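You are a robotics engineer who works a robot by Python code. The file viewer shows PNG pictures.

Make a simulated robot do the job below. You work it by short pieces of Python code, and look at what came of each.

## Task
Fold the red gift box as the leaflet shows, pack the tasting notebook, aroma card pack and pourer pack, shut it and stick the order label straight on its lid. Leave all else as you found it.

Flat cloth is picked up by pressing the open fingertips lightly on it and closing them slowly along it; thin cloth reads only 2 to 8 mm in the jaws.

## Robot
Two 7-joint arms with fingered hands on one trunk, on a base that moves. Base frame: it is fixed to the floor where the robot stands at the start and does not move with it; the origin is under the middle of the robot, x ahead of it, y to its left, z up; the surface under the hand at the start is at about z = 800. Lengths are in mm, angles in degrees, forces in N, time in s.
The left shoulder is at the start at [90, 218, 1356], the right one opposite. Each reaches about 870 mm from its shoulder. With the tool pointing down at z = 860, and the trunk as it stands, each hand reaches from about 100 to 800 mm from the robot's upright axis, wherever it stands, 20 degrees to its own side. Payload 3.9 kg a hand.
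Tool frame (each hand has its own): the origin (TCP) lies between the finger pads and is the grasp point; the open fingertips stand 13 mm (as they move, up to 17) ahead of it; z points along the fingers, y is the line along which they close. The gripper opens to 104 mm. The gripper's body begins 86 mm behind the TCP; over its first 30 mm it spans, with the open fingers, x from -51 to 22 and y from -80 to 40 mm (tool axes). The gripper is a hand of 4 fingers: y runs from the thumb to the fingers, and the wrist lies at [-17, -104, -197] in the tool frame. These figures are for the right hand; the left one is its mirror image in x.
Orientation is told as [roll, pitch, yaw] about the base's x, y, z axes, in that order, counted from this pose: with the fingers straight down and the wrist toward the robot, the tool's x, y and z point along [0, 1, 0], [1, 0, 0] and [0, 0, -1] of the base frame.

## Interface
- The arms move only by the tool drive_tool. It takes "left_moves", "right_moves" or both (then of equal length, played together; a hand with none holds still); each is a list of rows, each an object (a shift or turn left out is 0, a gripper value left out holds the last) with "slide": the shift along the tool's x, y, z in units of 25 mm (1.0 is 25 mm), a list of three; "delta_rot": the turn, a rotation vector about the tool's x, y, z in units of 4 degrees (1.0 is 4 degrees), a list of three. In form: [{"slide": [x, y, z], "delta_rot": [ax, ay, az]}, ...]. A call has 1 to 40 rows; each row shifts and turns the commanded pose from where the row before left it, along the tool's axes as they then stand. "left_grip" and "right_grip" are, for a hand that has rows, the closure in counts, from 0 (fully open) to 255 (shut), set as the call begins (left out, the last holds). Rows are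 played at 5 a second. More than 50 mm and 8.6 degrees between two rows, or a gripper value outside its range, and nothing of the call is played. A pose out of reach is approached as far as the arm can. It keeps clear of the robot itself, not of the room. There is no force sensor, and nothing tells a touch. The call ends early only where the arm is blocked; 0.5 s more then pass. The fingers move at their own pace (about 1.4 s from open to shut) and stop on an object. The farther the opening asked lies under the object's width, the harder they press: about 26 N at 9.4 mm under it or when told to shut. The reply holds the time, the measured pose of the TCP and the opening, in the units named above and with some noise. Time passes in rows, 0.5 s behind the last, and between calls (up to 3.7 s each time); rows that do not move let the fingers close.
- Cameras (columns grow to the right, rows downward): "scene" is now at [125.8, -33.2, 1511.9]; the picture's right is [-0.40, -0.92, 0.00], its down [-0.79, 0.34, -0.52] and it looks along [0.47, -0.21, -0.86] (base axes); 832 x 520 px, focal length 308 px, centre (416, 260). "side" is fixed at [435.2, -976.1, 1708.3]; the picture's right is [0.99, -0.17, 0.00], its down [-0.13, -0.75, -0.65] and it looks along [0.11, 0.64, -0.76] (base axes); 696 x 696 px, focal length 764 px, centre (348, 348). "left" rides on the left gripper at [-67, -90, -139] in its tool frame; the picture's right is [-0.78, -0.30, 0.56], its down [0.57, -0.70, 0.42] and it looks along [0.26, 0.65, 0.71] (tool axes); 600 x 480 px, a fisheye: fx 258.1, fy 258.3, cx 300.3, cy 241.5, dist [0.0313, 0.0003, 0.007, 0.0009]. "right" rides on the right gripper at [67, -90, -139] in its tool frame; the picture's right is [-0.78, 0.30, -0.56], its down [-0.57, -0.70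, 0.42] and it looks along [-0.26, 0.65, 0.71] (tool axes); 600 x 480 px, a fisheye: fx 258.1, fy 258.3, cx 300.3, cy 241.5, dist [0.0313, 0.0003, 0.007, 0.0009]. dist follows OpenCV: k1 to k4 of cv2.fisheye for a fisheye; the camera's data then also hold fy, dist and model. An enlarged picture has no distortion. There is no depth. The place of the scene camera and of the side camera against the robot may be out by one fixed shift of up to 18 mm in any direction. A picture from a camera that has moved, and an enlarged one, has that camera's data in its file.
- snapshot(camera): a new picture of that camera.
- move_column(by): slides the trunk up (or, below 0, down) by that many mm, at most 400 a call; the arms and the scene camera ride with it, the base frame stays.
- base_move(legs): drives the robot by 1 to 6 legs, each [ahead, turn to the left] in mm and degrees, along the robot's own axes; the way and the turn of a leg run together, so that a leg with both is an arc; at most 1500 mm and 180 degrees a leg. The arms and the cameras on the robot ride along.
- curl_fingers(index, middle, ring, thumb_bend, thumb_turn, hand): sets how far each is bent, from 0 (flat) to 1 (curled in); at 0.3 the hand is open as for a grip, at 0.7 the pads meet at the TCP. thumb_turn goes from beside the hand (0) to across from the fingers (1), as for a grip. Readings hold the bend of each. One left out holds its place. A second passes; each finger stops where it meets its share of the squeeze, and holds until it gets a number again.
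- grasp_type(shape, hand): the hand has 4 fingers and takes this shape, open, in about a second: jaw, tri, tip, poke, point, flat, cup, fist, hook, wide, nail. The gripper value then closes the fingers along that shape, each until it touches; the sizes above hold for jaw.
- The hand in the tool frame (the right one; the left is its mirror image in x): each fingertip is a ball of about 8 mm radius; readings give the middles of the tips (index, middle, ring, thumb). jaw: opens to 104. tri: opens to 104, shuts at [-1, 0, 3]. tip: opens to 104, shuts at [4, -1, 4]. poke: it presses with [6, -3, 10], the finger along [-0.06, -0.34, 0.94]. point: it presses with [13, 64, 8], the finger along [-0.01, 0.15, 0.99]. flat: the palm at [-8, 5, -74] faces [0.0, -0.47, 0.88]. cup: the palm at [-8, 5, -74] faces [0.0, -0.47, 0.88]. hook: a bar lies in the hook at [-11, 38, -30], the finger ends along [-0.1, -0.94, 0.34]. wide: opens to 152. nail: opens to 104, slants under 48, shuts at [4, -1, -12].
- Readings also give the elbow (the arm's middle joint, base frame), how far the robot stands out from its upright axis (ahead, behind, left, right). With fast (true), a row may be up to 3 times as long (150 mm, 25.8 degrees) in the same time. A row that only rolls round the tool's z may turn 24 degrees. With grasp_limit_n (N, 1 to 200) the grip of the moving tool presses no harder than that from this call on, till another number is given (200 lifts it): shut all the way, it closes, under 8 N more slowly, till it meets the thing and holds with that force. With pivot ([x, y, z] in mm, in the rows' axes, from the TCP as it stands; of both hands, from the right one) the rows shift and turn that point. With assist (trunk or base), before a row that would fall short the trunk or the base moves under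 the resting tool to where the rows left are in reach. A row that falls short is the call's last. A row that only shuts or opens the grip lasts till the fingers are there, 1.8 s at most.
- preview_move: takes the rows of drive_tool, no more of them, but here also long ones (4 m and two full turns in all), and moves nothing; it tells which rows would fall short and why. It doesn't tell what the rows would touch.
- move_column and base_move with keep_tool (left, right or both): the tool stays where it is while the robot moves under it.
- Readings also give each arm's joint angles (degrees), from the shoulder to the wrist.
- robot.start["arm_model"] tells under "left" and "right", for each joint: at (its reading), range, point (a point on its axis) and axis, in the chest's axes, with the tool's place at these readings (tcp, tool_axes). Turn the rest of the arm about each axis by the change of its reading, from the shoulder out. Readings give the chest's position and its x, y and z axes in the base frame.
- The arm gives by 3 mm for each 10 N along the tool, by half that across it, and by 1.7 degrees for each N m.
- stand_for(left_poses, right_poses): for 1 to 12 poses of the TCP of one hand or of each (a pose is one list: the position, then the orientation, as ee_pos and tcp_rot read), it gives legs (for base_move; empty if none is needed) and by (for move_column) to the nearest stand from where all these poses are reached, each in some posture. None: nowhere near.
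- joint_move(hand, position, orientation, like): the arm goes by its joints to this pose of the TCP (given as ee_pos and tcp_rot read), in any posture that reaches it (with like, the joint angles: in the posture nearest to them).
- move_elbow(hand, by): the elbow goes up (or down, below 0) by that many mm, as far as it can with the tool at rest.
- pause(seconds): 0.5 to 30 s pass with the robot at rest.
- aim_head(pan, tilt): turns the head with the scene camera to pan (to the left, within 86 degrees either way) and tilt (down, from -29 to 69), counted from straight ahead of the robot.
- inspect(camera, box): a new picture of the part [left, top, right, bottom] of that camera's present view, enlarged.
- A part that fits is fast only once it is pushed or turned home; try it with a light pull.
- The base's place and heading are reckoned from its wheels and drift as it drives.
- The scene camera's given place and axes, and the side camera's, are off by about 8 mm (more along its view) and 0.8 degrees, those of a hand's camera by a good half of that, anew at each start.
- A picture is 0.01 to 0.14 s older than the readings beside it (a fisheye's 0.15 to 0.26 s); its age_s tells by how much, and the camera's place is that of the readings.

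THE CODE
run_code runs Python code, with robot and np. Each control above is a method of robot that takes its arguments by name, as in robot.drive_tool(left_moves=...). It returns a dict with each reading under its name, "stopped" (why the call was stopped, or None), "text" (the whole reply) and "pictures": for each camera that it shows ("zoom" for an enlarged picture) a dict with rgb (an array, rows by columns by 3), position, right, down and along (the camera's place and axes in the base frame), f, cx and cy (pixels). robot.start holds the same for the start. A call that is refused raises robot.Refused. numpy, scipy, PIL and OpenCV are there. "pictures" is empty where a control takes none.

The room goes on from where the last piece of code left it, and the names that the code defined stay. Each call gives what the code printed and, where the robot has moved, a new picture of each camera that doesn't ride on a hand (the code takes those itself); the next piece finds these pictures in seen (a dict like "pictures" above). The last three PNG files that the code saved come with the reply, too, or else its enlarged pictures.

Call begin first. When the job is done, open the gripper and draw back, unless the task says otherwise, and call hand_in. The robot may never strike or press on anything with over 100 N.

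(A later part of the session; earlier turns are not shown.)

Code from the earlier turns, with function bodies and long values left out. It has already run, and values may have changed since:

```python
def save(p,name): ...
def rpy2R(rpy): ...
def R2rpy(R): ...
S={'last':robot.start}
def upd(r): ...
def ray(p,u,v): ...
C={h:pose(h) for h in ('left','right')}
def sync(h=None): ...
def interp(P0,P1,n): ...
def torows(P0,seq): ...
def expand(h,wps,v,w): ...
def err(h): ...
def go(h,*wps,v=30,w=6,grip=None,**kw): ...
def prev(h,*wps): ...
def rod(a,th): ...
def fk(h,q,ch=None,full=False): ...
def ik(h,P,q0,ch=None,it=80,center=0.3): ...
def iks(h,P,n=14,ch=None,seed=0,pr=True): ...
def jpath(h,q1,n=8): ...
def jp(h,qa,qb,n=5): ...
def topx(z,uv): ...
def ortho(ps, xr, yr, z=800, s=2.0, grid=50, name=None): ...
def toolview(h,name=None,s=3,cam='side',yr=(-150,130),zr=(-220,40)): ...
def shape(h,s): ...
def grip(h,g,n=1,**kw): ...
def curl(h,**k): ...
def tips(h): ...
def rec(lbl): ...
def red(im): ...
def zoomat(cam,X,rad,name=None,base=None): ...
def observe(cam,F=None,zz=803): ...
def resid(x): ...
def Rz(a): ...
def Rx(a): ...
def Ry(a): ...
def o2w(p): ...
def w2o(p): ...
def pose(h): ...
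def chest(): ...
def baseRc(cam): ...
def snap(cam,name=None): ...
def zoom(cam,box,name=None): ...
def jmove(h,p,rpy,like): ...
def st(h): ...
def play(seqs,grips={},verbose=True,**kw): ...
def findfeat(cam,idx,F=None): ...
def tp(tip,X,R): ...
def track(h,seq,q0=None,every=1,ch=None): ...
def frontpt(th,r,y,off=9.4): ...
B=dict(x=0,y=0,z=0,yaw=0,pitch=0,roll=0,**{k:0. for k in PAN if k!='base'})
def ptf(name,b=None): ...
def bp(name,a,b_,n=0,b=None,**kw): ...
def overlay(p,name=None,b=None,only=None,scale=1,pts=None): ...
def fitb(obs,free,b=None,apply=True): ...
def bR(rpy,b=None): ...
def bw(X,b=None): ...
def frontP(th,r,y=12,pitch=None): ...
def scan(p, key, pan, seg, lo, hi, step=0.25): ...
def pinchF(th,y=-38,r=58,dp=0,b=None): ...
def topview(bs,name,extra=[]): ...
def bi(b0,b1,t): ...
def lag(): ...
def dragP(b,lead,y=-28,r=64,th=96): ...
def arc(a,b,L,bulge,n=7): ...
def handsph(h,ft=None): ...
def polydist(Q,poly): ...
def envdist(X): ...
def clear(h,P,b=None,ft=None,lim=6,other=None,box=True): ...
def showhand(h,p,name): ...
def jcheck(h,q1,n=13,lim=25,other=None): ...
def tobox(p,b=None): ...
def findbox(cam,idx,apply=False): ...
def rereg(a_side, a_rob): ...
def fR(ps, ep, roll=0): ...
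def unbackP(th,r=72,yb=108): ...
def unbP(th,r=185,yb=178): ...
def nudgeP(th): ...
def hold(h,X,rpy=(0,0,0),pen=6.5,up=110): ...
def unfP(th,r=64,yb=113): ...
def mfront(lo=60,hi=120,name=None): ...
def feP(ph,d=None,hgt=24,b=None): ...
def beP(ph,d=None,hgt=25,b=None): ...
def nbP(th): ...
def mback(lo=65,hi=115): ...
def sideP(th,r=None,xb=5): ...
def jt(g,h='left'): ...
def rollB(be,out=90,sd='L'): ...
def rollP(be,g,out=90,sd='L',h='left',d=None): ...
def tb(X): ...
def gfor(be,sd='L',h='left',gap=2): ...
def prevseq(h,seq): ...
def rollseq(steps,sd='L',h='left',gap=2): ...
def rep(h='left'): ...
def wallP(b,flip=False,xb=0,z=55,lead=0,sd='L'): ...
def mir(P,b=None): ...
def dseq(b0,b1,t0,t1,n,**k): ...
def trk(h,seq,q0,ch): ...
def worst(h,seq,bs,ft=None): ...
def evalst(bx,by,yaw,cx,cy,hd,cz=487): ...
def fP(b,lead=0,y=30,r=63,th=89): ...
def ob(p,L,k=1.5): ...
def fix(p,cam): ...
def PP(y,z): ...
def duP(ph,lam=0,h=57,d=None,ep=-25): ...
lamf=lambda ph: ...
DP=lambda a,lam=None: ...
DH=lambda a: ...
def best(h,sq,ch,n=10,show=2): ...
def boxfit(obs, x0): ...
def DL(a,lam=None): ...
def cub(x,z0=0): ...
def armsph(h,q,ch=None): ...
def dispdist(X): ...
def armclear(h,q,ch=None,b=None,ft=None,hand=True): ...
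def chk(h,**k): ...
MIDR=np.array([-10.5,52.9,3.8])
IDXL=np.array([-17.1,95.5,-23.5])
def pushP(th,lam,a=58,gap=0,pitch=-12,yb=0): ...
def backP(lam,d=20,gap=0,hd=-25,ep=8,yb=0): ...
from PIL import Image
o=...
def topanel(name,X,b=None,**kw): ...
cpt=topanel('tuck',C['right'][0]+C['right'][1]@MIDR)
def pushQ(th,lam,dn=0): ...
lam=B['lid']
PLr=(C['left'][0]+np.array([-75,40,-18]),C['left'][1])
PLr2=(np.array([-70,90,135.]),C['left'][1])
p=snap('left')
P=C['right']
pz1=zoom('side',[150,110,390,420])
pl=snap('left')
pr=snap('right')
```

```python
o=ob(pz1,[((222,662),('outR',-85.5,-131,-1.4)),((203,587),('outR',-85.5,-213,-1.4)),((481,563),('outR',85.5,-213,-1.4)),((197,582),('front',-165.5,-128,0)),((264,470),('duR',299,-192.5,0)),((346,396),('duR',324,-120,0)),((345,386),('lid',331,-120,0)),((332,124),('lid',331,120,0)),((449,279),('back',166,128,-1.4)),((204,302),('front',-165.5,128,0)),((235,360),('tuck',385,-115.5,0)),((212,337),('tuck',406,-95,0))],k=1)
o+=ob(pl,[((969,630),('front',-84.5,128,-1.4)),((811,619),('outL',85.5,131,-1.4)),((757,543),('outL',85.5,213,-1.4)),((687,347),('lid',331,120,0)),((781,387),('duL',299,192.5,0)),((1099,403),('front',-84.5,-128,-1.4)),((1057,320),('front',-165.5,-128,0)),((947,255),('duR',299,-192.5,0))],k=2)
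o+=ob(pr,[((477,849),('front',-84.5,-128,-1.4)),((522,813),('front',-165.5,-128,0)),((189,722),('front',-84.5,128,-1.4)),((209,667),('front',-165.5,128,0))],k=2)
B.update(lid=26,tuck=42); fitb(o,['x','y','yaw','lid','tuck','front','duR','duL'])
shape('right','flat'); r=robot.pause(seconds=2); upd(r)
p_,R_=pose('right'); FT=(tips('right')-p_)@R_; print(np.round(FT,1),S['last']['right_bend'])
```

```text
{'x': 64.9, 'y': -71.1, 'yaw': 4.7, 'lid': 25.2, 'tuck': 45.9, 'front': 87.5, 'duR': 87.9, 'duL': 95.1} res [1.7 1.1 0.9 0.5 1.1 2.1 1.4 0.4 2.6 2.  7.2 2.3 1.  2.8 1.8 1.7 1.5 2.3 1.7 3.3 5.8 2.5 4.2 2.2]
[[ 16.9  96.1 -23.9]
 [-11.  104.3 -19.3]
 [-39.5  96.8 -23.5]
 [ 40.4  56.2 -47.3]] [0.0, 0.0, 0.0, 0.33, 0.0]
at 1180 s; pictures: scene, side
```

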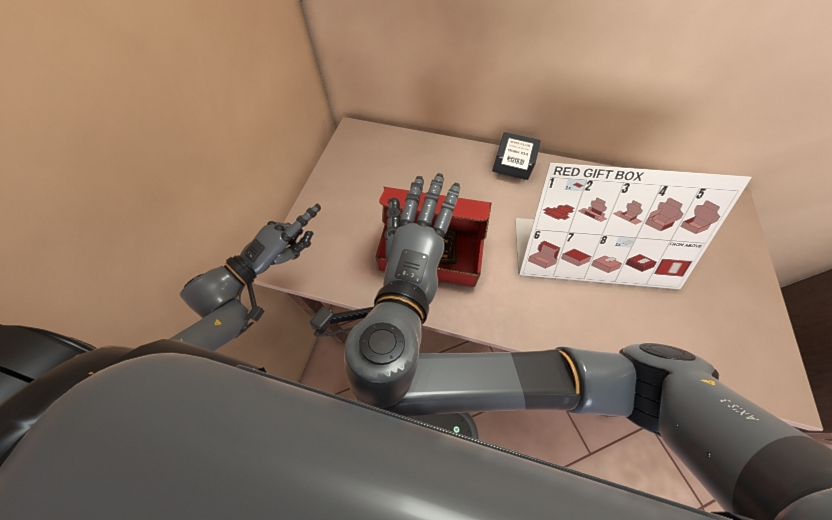

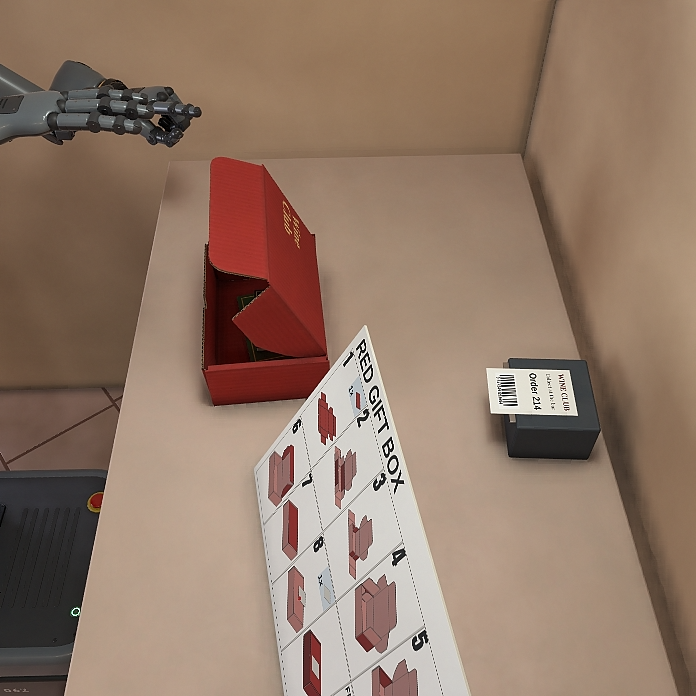

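```python
fd=np.array([0,0.743,0.669]); fn=np.array([0,-0.669,0.743])
MT=FT[1].copy()
def flatP(th,lam,e=27,s=38,yb=25,gap=0):
    R=fR(B['yaw'],e)
    if th+lam-90<=e:
        X=bp('tuck',406,yb,-1.4,lid=lam,tuck=th); Q=MT-s*fd+(9+gap)*fn
    else:
        X=bp('tuck',406-s,yb,-(1.4+9+gap),lid=lam,tuck=th); Q=MT
    return (X-R@Q,R)
def spineP(dz=0,x=-72,y=128.5,hd=-70,ep=-50):
    R=fR(B['yaw']+hd,ep); X=bw([x,y,84.8+8+dz]); return (X-R@IDXL,R)
c0=chest(); print(c0[0])
for dz in (-70,-130):
    ch=(c0[0]+np.array([0,0,dz]),c0[1]); print('dz',dz)
    q=np.array(S['last']['right_joint angles'])
    seq=interp(C['right'],flatP(46,25,gap=25),20,5) if False else None
    for th,lam in [(46,25),(70,26),(90,27),(106,27)]:
        P=flatP(th,lam); q,e,m,pts=ik('right',P,q,ch=ch)
        b=dict(B,lid=lam,tuck=th)
        print(' R',th,lam,np.round(tb(P[0])),np.round(q),round(e,1),round(m),np.round(pts[[3,-1]]).tolist(),clear('right',P,b=b,lim=12),armclear('right',q,ch=ch,b=b))
    P=spineP(); q,e,m,pts=ik('left',P,np.array(S['last']['left_joint angles']),ch=ch)
    print(' L',np.round(tb(P[0])),np.round(q),round(e,1),round(m),np.round(pts[[3,-1]]).tolist(),clear('left',P,lim=15),clear('left',P,b=dict(B,lid=66,tuck=104),lim=15))
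```

```text
[-487.  -180.3  590.8]
dz -70
 R 46 25 [-45.  36. 179.] [ 21.   4. -73.  65. -92. -75. 119.] 0.0 27 [[-299.0, -386.0, 253.0], [-149.0, -69.0, 167.0]] {'idx/tuck': 7, 'mid/tuck': 11, 'ring/tuck': 6, 'thtip/tuck': 6} {'thtip/tuck': 7, 'midtip/lid': 56, 'th/duL': 76}
 R 70 26 [-52.  36. 146.] [ 21.   2. -75.  58. -93. -77. 124.] 0.0 25 [[-303.0, -375.0, 252.0], [-156.0, -70.0, 134.0]] {'idx/tuck': 7, 'idxtip/tuck': 8, 'mid/tuck': 11, 'ring/tuck': 6, 'ringtip/tuck': 9, 'thtip/tuck': 6} {'ring/tuck': 7, 'midtip/lid': 40, 'thtip/duL': 60}
 R 90 27 [-47.  36. 118.] [ 23.  -1. -76.  48. -93. -78. 130.] 0.0 22 [[-300.0, -358.0, 256.0], [-151.0, -70.0, 106.0]] {'idx/tuck': 4, 'idxtip/tuck': -1, 'mid/tuck': 6, 'midtip/tuck': 1, 'ring/tuck': 3, 'ringtip/tuck': -1, 'thtip/tuck': 7} {'idxtip/tuck': 0, 'midtip/lid': 30, 'thtip/duL': 43}
 R 106 27 [-44.  36. 108.] [ 23.  -3. -77.  44. -93. -79. 133.] 0.0 20 [[-298.0, -350.0, 258.0], [-148.0, -69.0, 96.0]] {'idx/tuck': 10, 'idxtip/tuck': 1, 'mid/tuck': 10, 'midtip/tuck': 1, 'ring/tuck': 9, 'ringtip/tuck': 1} {'midtip/tuck': 2, 'midtip/lid': 30, 'thtip/duL': 38}
 L [-89. 226.  83.] [ 34.  83. -74.  91. -55.  35. 101.] 0.0 53 [[-323.0, 319.0, 490.0], [-48.0, 199.0, 244.0]] {'idxtip/front': 10, 'idxtip/feL': 4, 'idx/outL': 13, 'idxtip/outL': 0, 'idx/spL': 13, 'idxtip/spL': 0, 'idx/inL': 14, 'idxtip/inL': 0} {'idxtip/front': 10, 'idx/tuck': 6, 'idxtip/tuck': 4, 'idxtip/feL': 4, 'idx/outL': 13, 'idxtip/outL': 0, 'idx/spL': 13, 'idxtip/spL': 0, 'idx/inL': 14, 'idxtip/inL': 0, 'idx/duL': 8, 'idxtip/duL': 5}
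dz -130
 R 46 25 [-45.  36. 179.] [ 21.   6. -70.  78. -90. -72. 109.] 0.0 29 [[-300.0, -399.0, 193.0], [-149.0, -69.0, 167.0]] {'idx/tuck': 7, 'mid/tuck': 11, 'ring/tuck': 6, 'thtip/tuck': 6} {'thtip/tuck': 7, 'midtip/lid': 56, 'th/duL': 76}
 R 70 26 [-52.  36. 146.] [ 20.   5. -72.  72. -92. -73. 114.] 0.0 28 [[-304.0, -395.0, 191.0], [-156.0, -70.0, 134.0]] {'idx/tuck': 7, 'idxtip/tuck': 8, 'mid/tuck': 11, 'ring/tuck': 6, 'ringtip/tuck': 9, 'thtip/tuck': 6} {'ring/tuck': 7, 'midtip/lid': 40, 'thtip/duL': 60}
 R 90 27 [-47.  36. 118.] [ 21.   4. -73.  65. -92. -75. 119.] 0.0 27 [[-301.0, -386.0, 192.0], [-151.0, -70.0, 106.0]] {'idx/tuck': 4, 'idxtip/tuck': -1, 'mid/tuck': 6, 'midtip/tuck': 1, 'ring/tuck': 3, 'ringtip/tuck': -1, 'thtip/tuck': 7} {'idxtip/tuck': 0, 'midtip/lid': 30, 'thtip/duL': 43}
 R 106 27 [-44.  36. 108.] [ 22.   3. -74.  62. -92. -75. 121.] 0.0 26 [[-299.0, -382.0, 194.0], [-148.0, -69.0, 96.0]] {'idx/tuck': 10, 'idxtip/tuck': 1, 'mid/tuck': 10, 'midtip/tuck': 1, 'ring/tuck': 9, 'ringtip/tuck': 1} {'midtip/tuck': 2, 'midtip/lid': 30, 'thtip/duL': 38}
 L [-89. 226.  83.] [ 37.  91. -72.  98. -55.  39. 105.] 0.0 46 [[-336.0, 324.0, 468.0], [-48.0, 199.0, 244.0]] {'idxtip/front': 10, 'idxtip/feL': 4, 'idx/outL': 13, 'idxtip/outL': 0, 'idx/spL': 13, 'idxtip/spL': 0, 'idx/inL': 14, 'idxtip/inL': 0} {'idxtip/front': 10, 'idx/tuck': 6, 'idxtip/tuck': 4, 'idxtip/feL': 4, 'idx/outL': 13, 'idxtip/outL': 0, 'idx/spL': 13, 'idxtip/spL': 0, 'idx/inL': 14, 'idxtip/inL': 0, 'idx/duL': 8, 'idxtip/duL': 5}
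at 1180 s; pictures: none, as the robot has not moved
```

```python
go('left',(np.array([-60,190,290.]),fR(-45,-25)),v=25,w=6)
go('right',(np.array([-60,-70,370.]),fR(B['yaw'],5)),v=25,w=6)
r=robot.move_column(by=-110); upd(r); sync()
P0=flatP(46,25,gap=45); P1=flatP(46,25,gap=18)
sq=expand('right',[P0,P1],20,5); print([clear('right',P,lim=20) for P in sq[::2]])
go('right',P0,P1,v=18,w=5)
go('left',spineP(50,hd=-58),spineP(12,hd=-58),v=20,w=5)
print(np.round(tb(tips('left')[0]),1))
p=snap('left'); overlay(p,'lo.png',scale=2)
p=zoom('side',[40,110,360,420]); overlay(p,'so.png')
```

```text
left [-58.7 190.2 289.1] [ -0.  -16.9 -44.8] err [ 1.3  0.2 -0.9] [0.1 0.1 0.2] w 50.6 | q [-52, 100, 8, 110, 3, 28, 62] elb [-447.  327.  641.] t 1181.6
right [-58.5 -68.3 371.1] [  0.3 -47.4   4.4] err [1.5 1.7 1.1] [ 0.2 -0.4 -0.1] w 96.0 | q [36, 17, -86, 113, -49, -97, 86] elb [-232. -438.  361.] t 1182.8
[{}, {}, {}, {'thtip/tuck': 13}]
right [  9.3 -39.5 193.5] [ -0.5 -69.5   5.3] err [ 0.6  0.1 -1.7] [-0.1 -0.5  0.1] w 96.0 | q [40, 11, -92, 78, -66, -91, 113] elb [-221. -402.  259.] t 1186.5
left [-63.4 141.2  95. ] [ -0.1   8.  -53.5] err [-1.3  1.4  0.2] [-0.1  0.1 -0.2] w 50.6 | q [-67, 140, 14, 115, 41, 12, 41] elb [-281.  258.  601.] t 1189.3
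[-73.4 129.5 105.3]
at 1189 s; pictures: scene, side, lo.png, so.png
```

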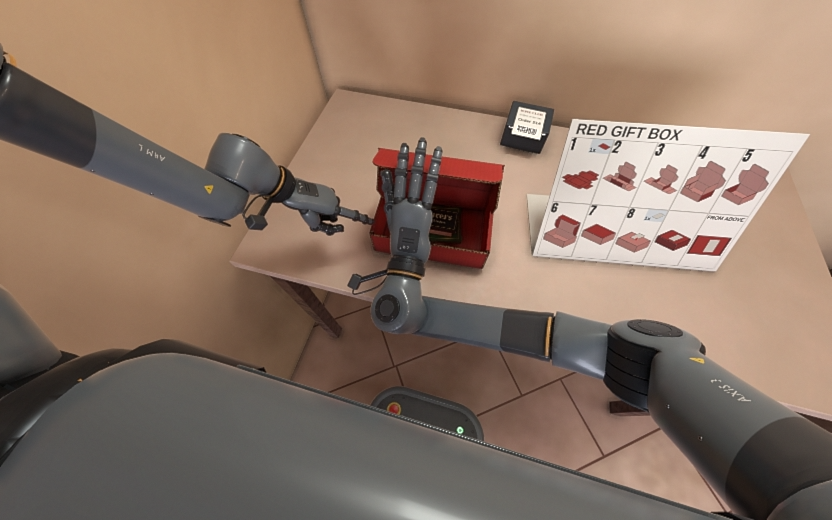

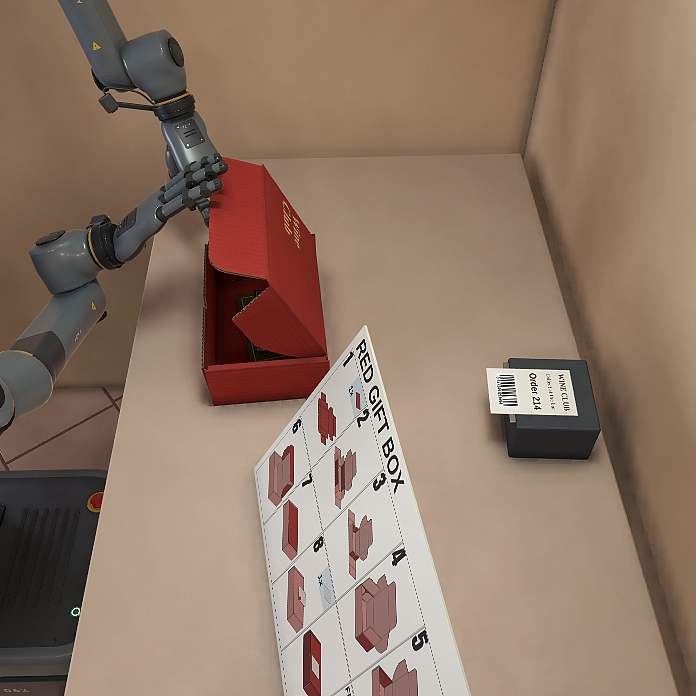

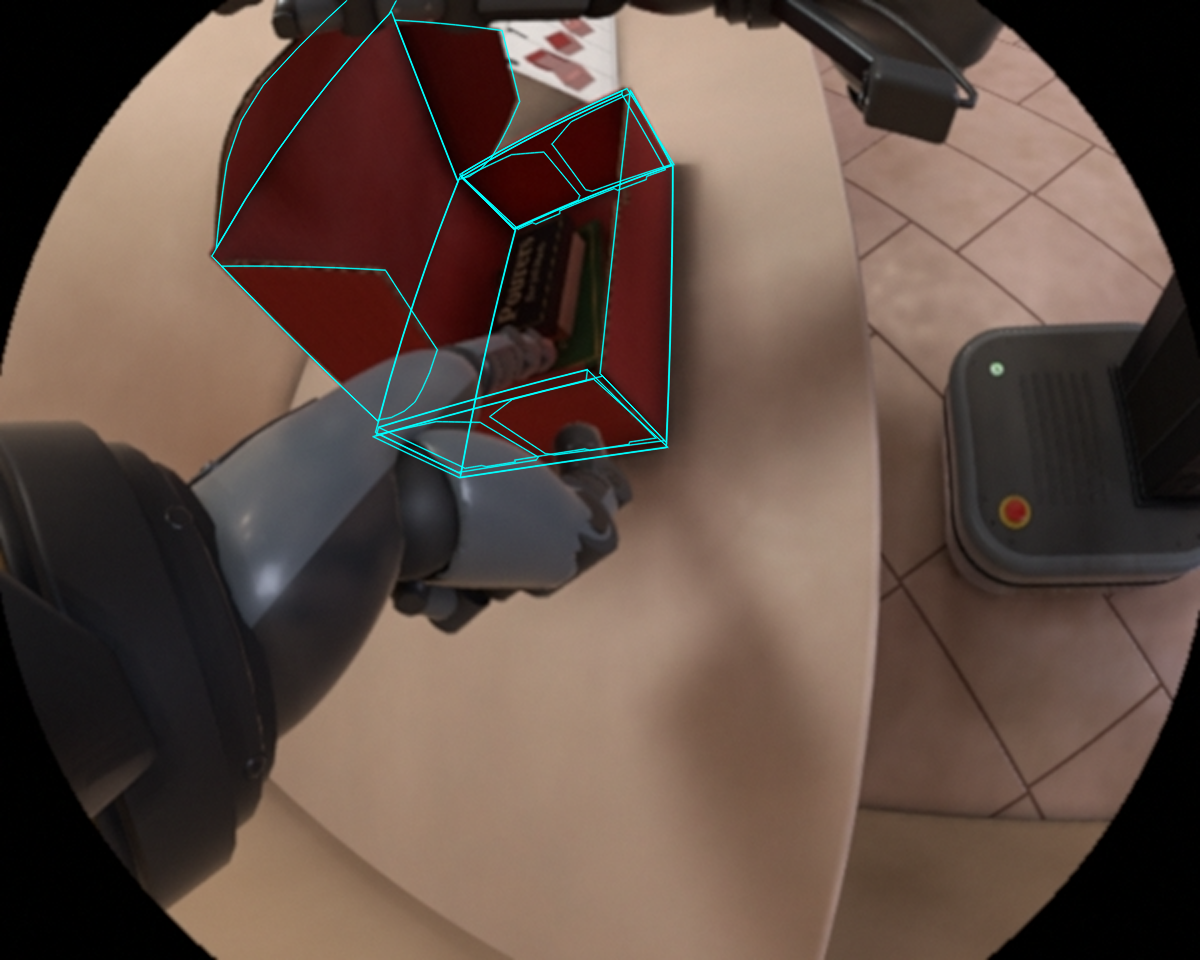

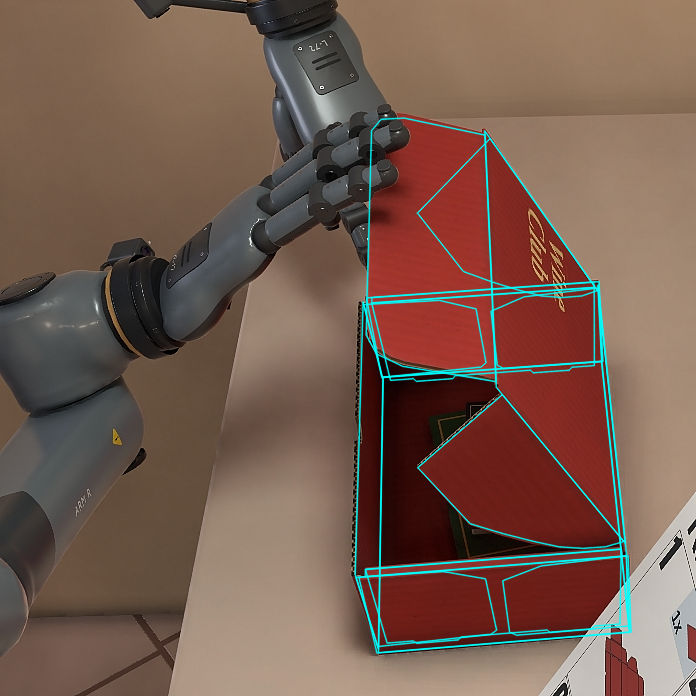

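```python
p_,R_=pose('right')
def onplane(pic,u,v,O,n):
    o_,d_=ray(pic,u,v) if isinstance(ray(pic,u,v),tuple) else (None,None)
    t=((O-o_)@n)/(d_@n); return o_+t*d_
for uv,xt in [((262,237),-30),((325,203),-35),((360,185),-38),((387,175),-39.5)]:
    X=onplane(p,uv[0],uv[1],p_+R_[:,0]*xt,R_[:,0]); print(np.round((X-p_)@R_,1))
print(np.round((tips('right')-p_)@R_,1))
go('left',spineP(2,hd=-58,x=-70),spineP(-5,hd=-58,x=-70),v=3)
print(np.round(tb(tips('left')[0]),1))
p=zoom('left',[200,100,380,260]); save(p,'lz.png')
```

```text
[-30.   28.  -84.7]
[-35.   67.5 -54.2]
[-38.   88.4 -37.8]
[-39.5 100.9 -24.6]
[[ 16.9  96.1 -23.9]
 [-11.  104.3 -19.3]
 [-39.5  96.8 -23.5]
 [ 40.4  56.2 -47.3]]
STOPPED None ['left hand out of reach, approached as far as the arm can: row 6 (row 6: joint 1, 2 at its end (1 is at the shoulder); short by 4.0 mm and 0.0 degrees)']
wanted [-60.1 139.9  77.8] [  0.    8.  -53.3]
left [-62.4 139.4  83.5] [ -0.1   8.  -53.5] err [-2.4 -0.6  5.7] [-0.1  0.1 -0.2] w 50.6 | q [-66, 147, 12, 116, 65, 13, 23] elb [-256.  236.  604.] t 1191.0
Traceback (most recent call last):
  File "code218", line 8, in <module>
    go('left',spineP(2,hd=-58,x=-70),spineP(-5,hd=-58,x=-70),v=3)
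    ~~^^^^^^^^^^^^^^^^^^^^^^^^^^^^^^^^^^^^^^^^^^^^^^^^^^^^^^^^^^^
  File "code3", line 49, in go
    return play({h:expand(h,wps,v,w)},{h:grip},**kw)
  File "code26", line 60, in play
    raise RuntimeError('move stopped')
RuntimeError: move stopped
at 1191 s; pictures: scene, side
```

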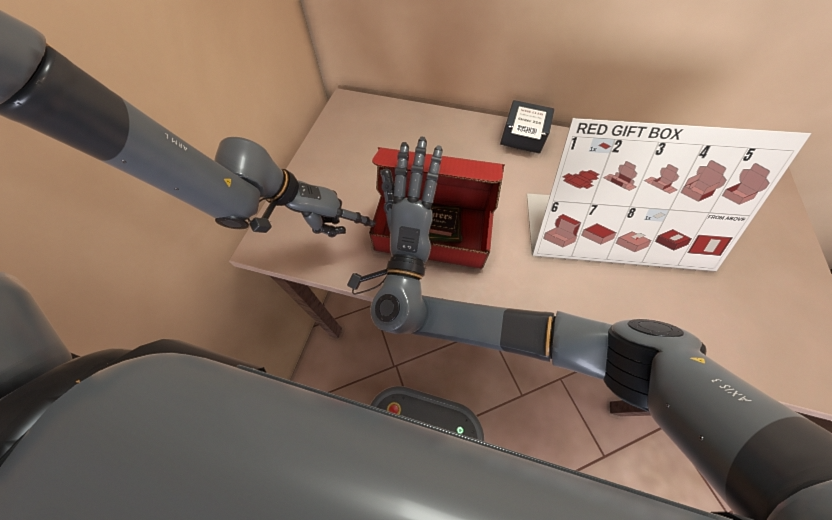

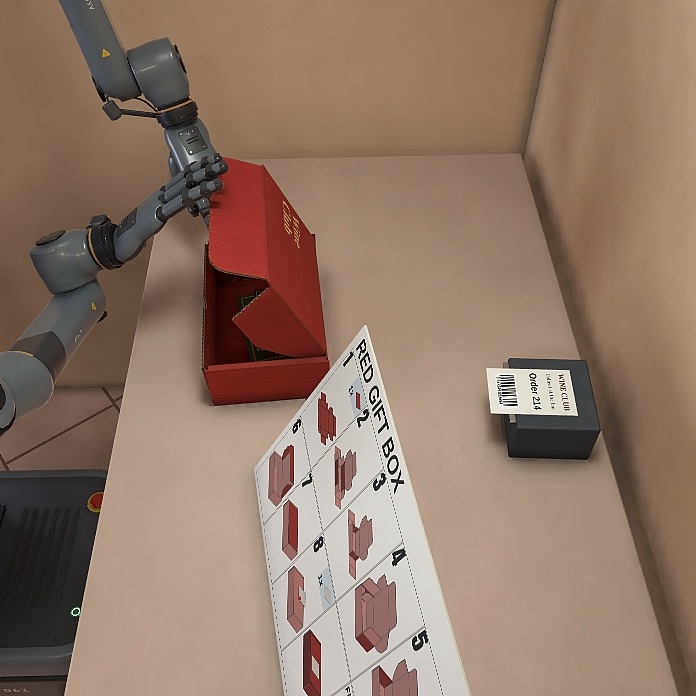

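```python
sync('left')
go('left',spineP(25,hd=-58,x=-70),v=10)
r=robot.move_elbow(hand='left',by=-200); upd(r); print(r['text'][:300]); print(S['last']['left_joint angles'],S['last']['left_elbow'])
print(chk('left'))
```

```text
left [-59.2 139.6 107.4] [  0.    8.2 -52.9] err [ 0.9 -0.4 -0.4] [0.2 0.1 0.4] w 50.6 | q [-59, 147, 7, 118, 60, 14, 29] elb [-263.  229.  625.] t 1192.0
t: 1193.1
left_ee_pos: [348.2, 59.6, 908.2]
left_tcp_rot: [0.0, 8.2, -61.9]
left_gripper_width: 50.6
left_shape: fingers
left_bend: [0.0, 1.0, 1.0, 1.0, 0.88]
left_fingertips: [[-17.2, 95.8, -23.8], [12.0, -6.6, -55.5], [29.9, -9.6, -61.0], [-17.2, 29.9, -26.1]]
left_joint angles: [-65.6, 137.1, 13.
[-65.6, 137.1, 13.9, 112.7, 23.0, 12.8, 58.2] [137.8, 220.9, 1399.6]
   clear {'idxtip/outL': 26, 'idxtip/front': 31, 'idx/duL': 42}
26
at 1193 s; pictures: scene, side
```

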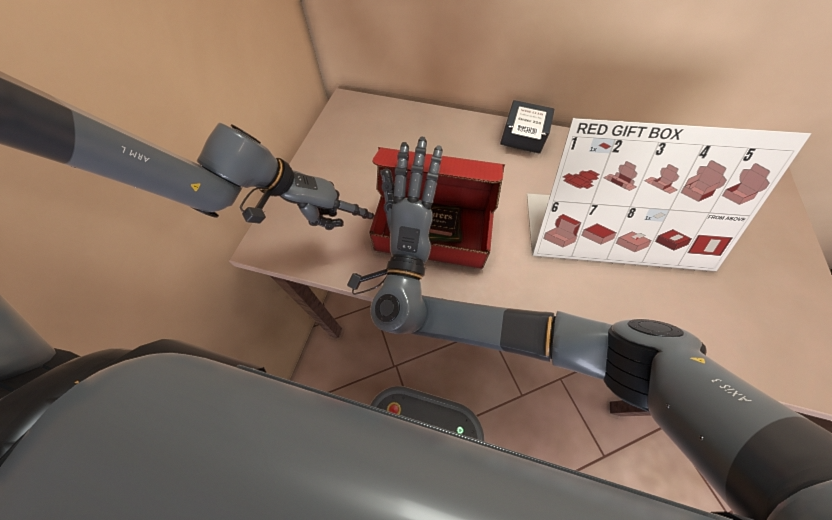

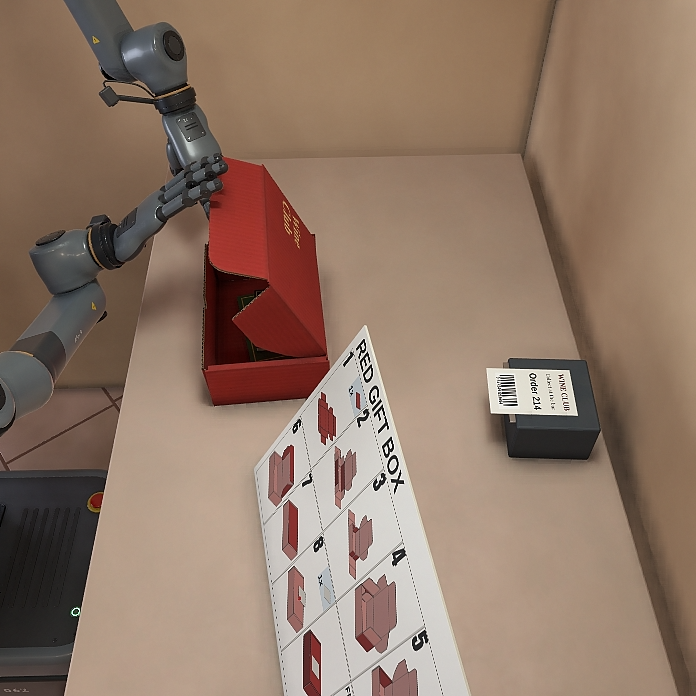

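```python
sync('left')
Pf=spineP(70,hd=-58,x=-70,y=165,ep=-45)
go('left',Pf,v=15)
sol=iks('left',Pf)
```

```text
left [-62.5 175.  144.5] [ -0.1   2.8 -53.5] err [-0.2 -0.3  0.2] [-0.2 -0.  -0.2] w 50.6 | q [-51, 130, 0, 112, 17, 22, 58] elb [-332.  282.  611.] t 1194.3
[-14.1  74.5  -2.3 100.5 -78.3  56.4 120.9] margin 44 elbow [-437.4  322.5  400.2] wrist [-105.   260.7  346.2]
[ -3.3  97.6 -29.8 103.6 -50.4  36.8 108.9] margin 40 elbow [-402.1  332.9  502.7] wrist [-105.   260.7  346.2]
[ 24.8 104.  -63.8 106.9 -38.6  30.9 100.3] margin 37 elbow [-384.7  327.8  535.5] wrist [-105.   260.7  346.2]
[-12.3  45.7  10.9 121.9  71.9 -81.4 -39.3] margin 22 elbow [-451.7  254.3  282.6] wrist [-105.   260.8  346.1]
[-16.5  65.6   5.2 122.1  83.6 -64.  -35.7] margin 22 elbow [-454.2  307.8  363.7] wrist [-105.   260.8  346.1]
[-52.3 129.6   1.5 111.8  16.6  22.1  59.4] margin 14 elbow [-333.1  284.3  609.4] wrist [-104.9  260.7  346.2]
at 1194 s; pictures: scene, side
```

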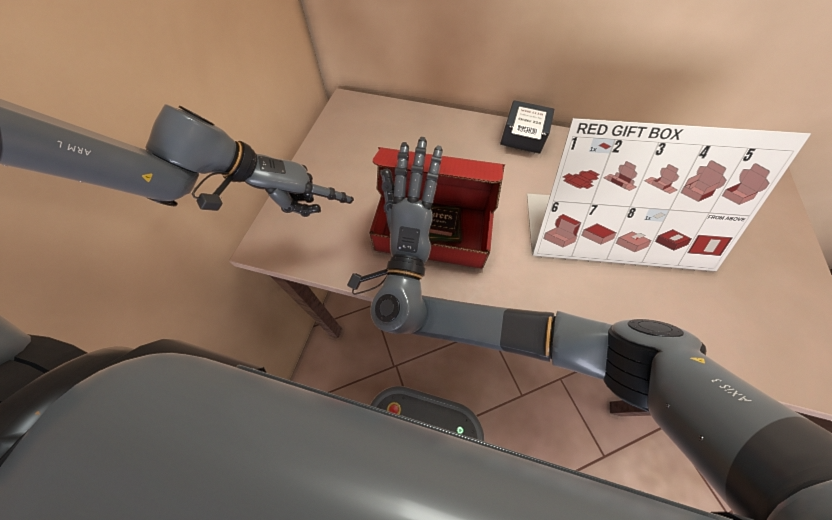

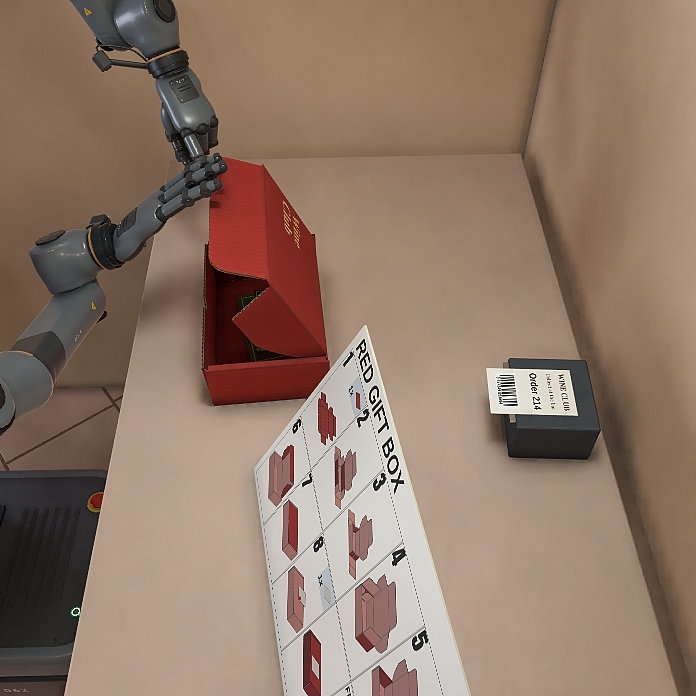

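```python
r=robot.move_elbow(hand='left',by=-220); upd(r); print(S['last']['left_joint angles'],r['stopped'])
q=np.array(S['last']['left_joint angles'])
if q[1]<100:
    go('left',spineP(25,hd=-58,x=-70),spineP(3,hd=-58,x=-70),v=12)
    print(np.round(tb(tips('left')[0]),1))
```

```text
[-62.8, 121.9, 15.6, 107.1, -5.6, 24.1, 76.6] None
at 1195 s; pictures: scene, side
```

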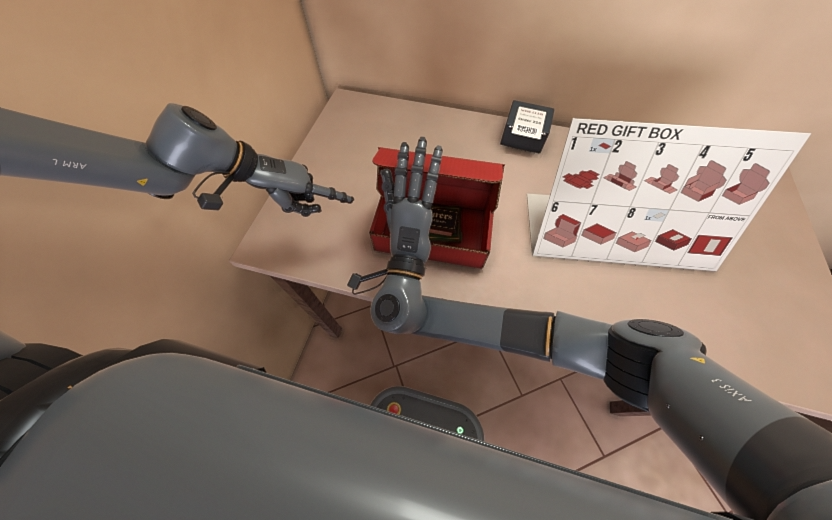

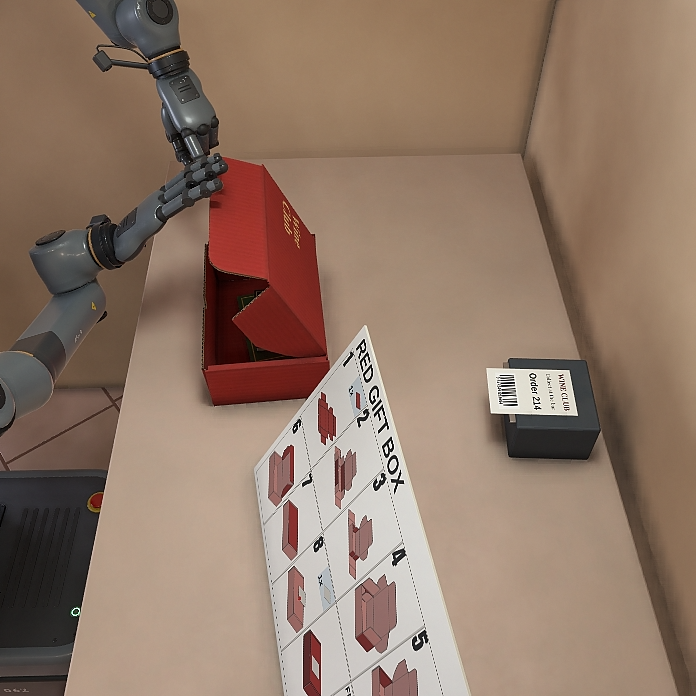

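```python
ql=np.array([5,76,-28,102,-70,52,115.])
ql=ik('left',Pf,ql)[0]; print(ql)
jcheck('left',ql,n=7)
```

```text
[  9.6 102.1 -46.5 105.6 -42.6  32.9 103.6]
0.00 [-64. 174. 145.] wr [-106.  260.  347.] el [-355.  303.  584.] {}
0.17 [-64. 197. 157.] wr [-112.  276.  360.] el [-373.  307.  586.] {}
0.33 [-66. 211. 163.] wr [-117.  287.  367.] el [-388.  313.  580.] {}
0.50 [-67. 215. 164.] wr [-120.  291.  367.] el [-399.  318.  570.] {}
0.67 [-67. 210. 160.] wr [-120.  288.  362.] el [-403.  323.  555.] {}
0.83 [-66. 196. 153.] wr [-114.  278.  354.] el [-401.  327.  539.] {}
1.00 [-62. 175. 144.] wr [-105.  261.  346.] el [-391.  330.  524.] {}
at 1195 s; pictures: none, as the robot has not moved
```

```python
ql=np.array([0,76,-18,101,-72,54,118.])
try:
    jmove('left',Pf[0],R2rpy(Pf[1]),ql)
    go('left',spineP(25,hd=-58,x=-70),spineP(3,hd=-58,x=-70),v=12)
    print(np.round(tb(tips('left')[0]),1))
    p=zoom('left',[200,100,380,260]); overlay(p,'lz.png')
except Exception as e: print('ERR',e)
```

```text
left [-61.8 175.2 144.6] [ -0.2   2.8 -53.2] [-13.4, 84.3, -10.5, 101.0, -67.3, 47.6, 116.9] None t 1197.7
left [-62.5 139.7  86. ] [  0.3   8.  -53.3] err [-2.4 -0.3  0.2] [ 0.2 -0.2 -0. ] w 50.6 | q [0, 79, -26, 100, -83, 46, 129] elb [-396.  324.  412.] t 1199.5
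[-72.4 128.   96.1]
at 1199 s; pictures: scene, side, lz.png
```

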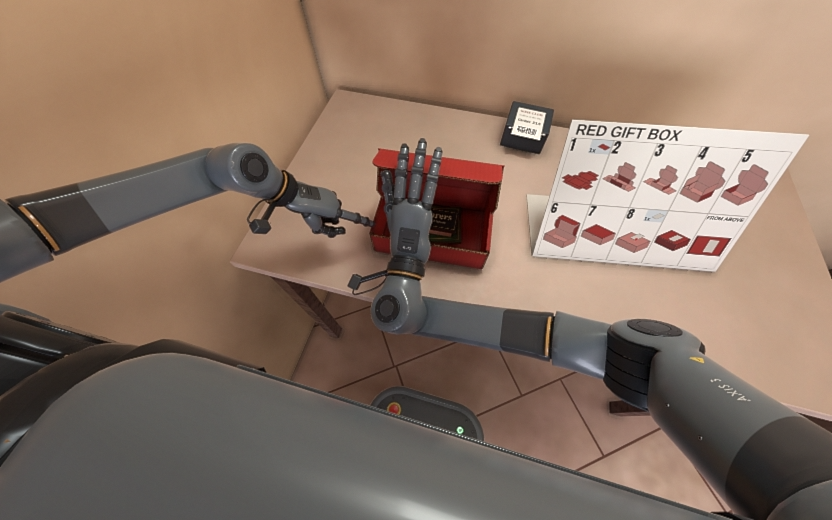

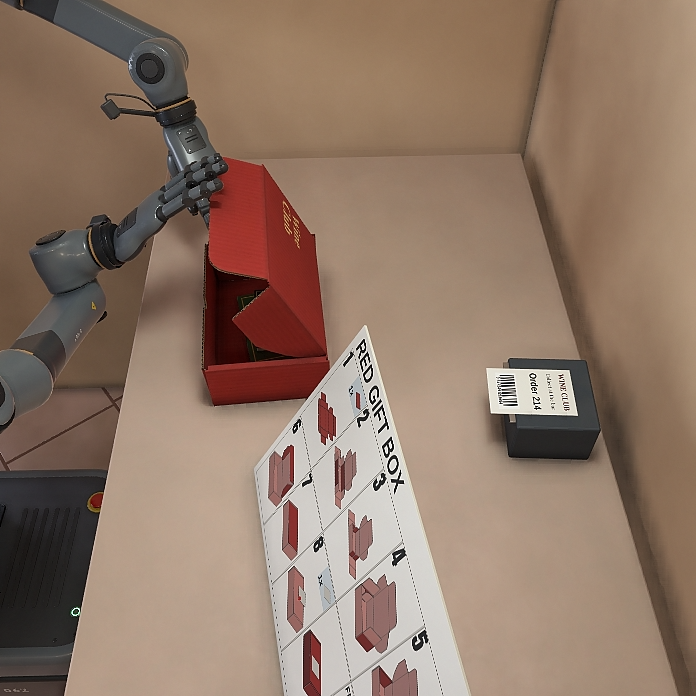

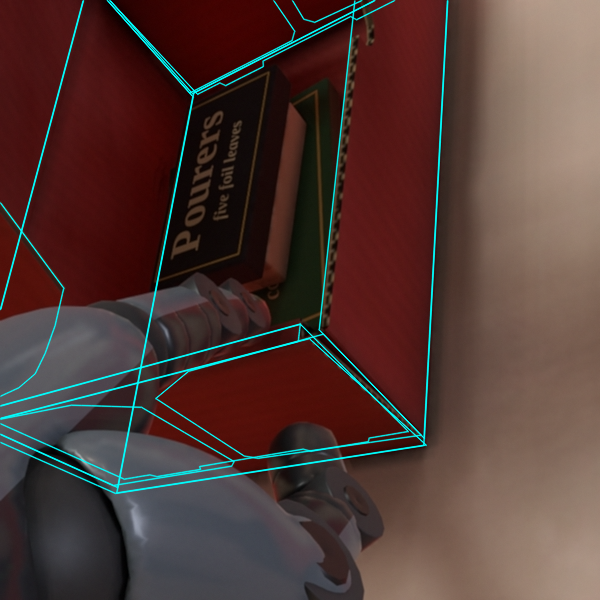

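```python
go('left',spineP(-5,hd=-58,x=-68),v=3)
print(np.round(tb(tips('left')[0]),1))
go('right',flatP(46,25,gap=0),v=5,verbose=False)
go('right',flatP(54,25.5),flatP(62,26),flatP(70,26),v=5)
b=dict(B,lid=26,tuck=70)
print(np.round([topanel('tuck',t,b=b) for t in tips('right')],1), np.round(tb(tips('left')[0]),1))
p=zoom('side',[40,110,360,420]); overlay(p,'so.png',b=b)
p=snap('left'); overlay(p,'lo.png',b=b,scale=2)
```

```text
left [-58.7 140.5  77.2] [  0.3   7.7 -53.3] err [-0.7  0.4 -0.6] [-0.1 -0.4 -0. ] w 53.9 | q [1, 77, -27, 99, -83, 46, 128] elb [-393.  322.  405.] t 1200.7
[-66.6 125.7  92.4]
right [  7.8 -39.5 146.2] [ -0.7 -69.6   5.5] err [-2.2 -0.1  0.5] [-0.2 -0.6  0.1] w 96.0 | q [38, 7, -94, 68, -68, -90, 120] elb [-235. -392.  252.] t 1204.5
[[386.2  53.7 -19.3]
 [376.   25.7 -25.8]
 [384.9  -2.6 -21.5]
 [423.6  76.7   6.4]] [-69.1 128.3  90. ]
at 1204 s; pictures: scene, side, so.png, lo.png
```

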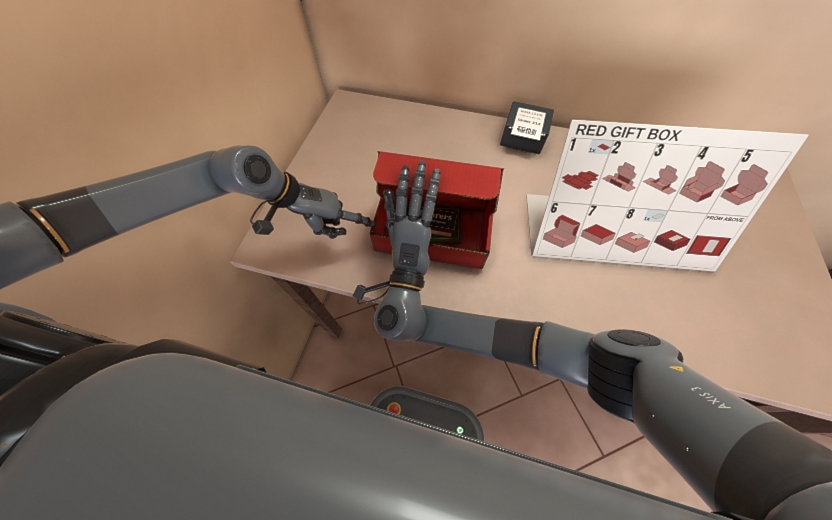

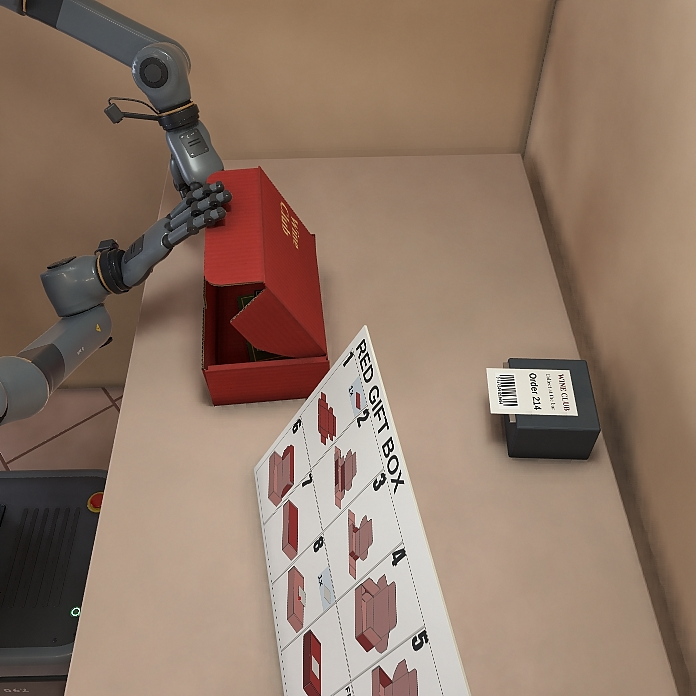

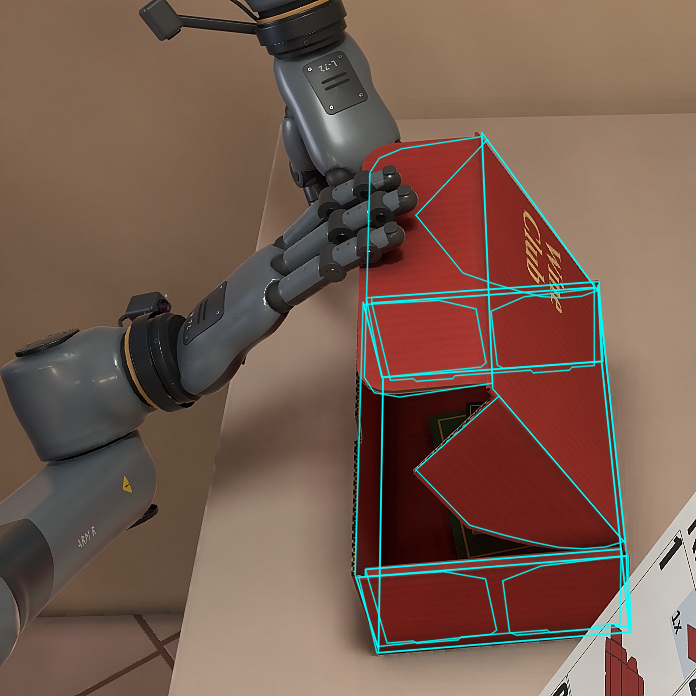

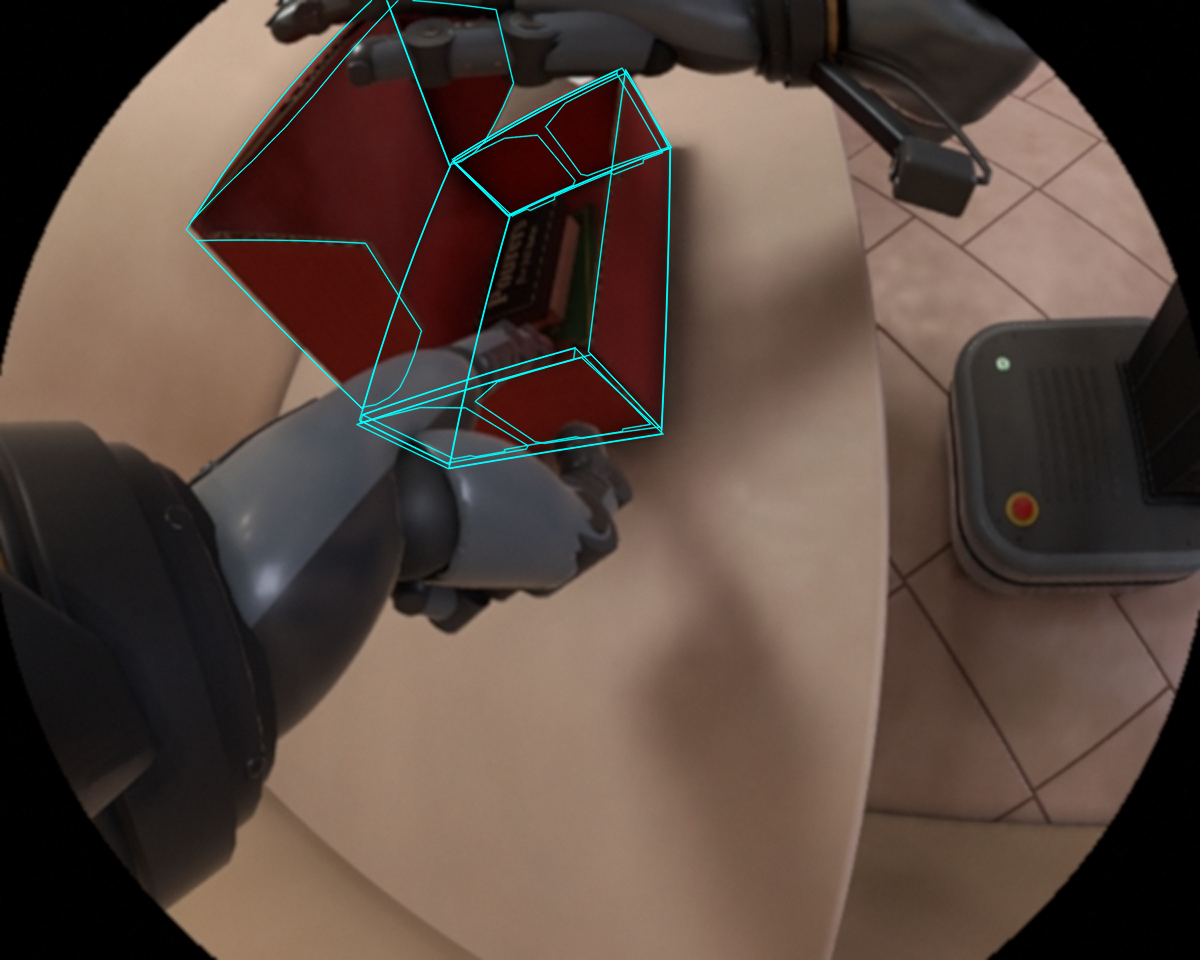

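```python
Pe=flatP(106,27); print('cam',np.round(Pe[0]+Pe[1]@np.array([67,-90,-139])))
go('right',flatP(78,26.5),flatP(86,27),flatP(90,27),v=5)
b=dict(B,lid=27,tuck=90)
p=zoom('side',[40,110,360,420]); overlay(p,'so0.png',b=b)
go('right',flatP(96,27),flatP(101,27),flatP(106,27),v=4)
b=dict(B,lid=27,tuck=106)
print(np.round([topanel('tuck',t,b=b) for t in tips('right')],1), np.round(tb(tips('left')[0]),1))
p=zoom('side',[40,110,360,420]); overlay(p,'so.png',b=b)
p=snap('left'); overlay(p,'lo.png',b=b,scale=2)
```

```text
cam [-149.   15.   74.]
right [ 13.6 -38.7 117. ] [ -0.6 -69.6   5.5] err [-1.1  0.4 -1.1] [-0.2 -0.6  0.2] w 0.1 | q [37, 4, -95, 60, -68, -89, 125] elb [-241. -379.  246.] t 1206.6
right [ 17.9 -39.3 108. ] [ -0.6 -69.6   5.5] err [-0.4 -0.5  0. ] [-0.2 -0.6  0.2] w 0.1 | q [36, 3, -96, 57, -69, -89, 127] elb [-246. -370.  243.] t 1208.1
[[377.4  52.9 -20.1]
 [367.3  25.1 -12. ]
 [377.   -3.1 -14. ]
 [424.7  76.1 -15.1]] [-70.  130.1  87.9]
at 1208 s; pictures: scene, side, so0.png, so.png, lo.png
```

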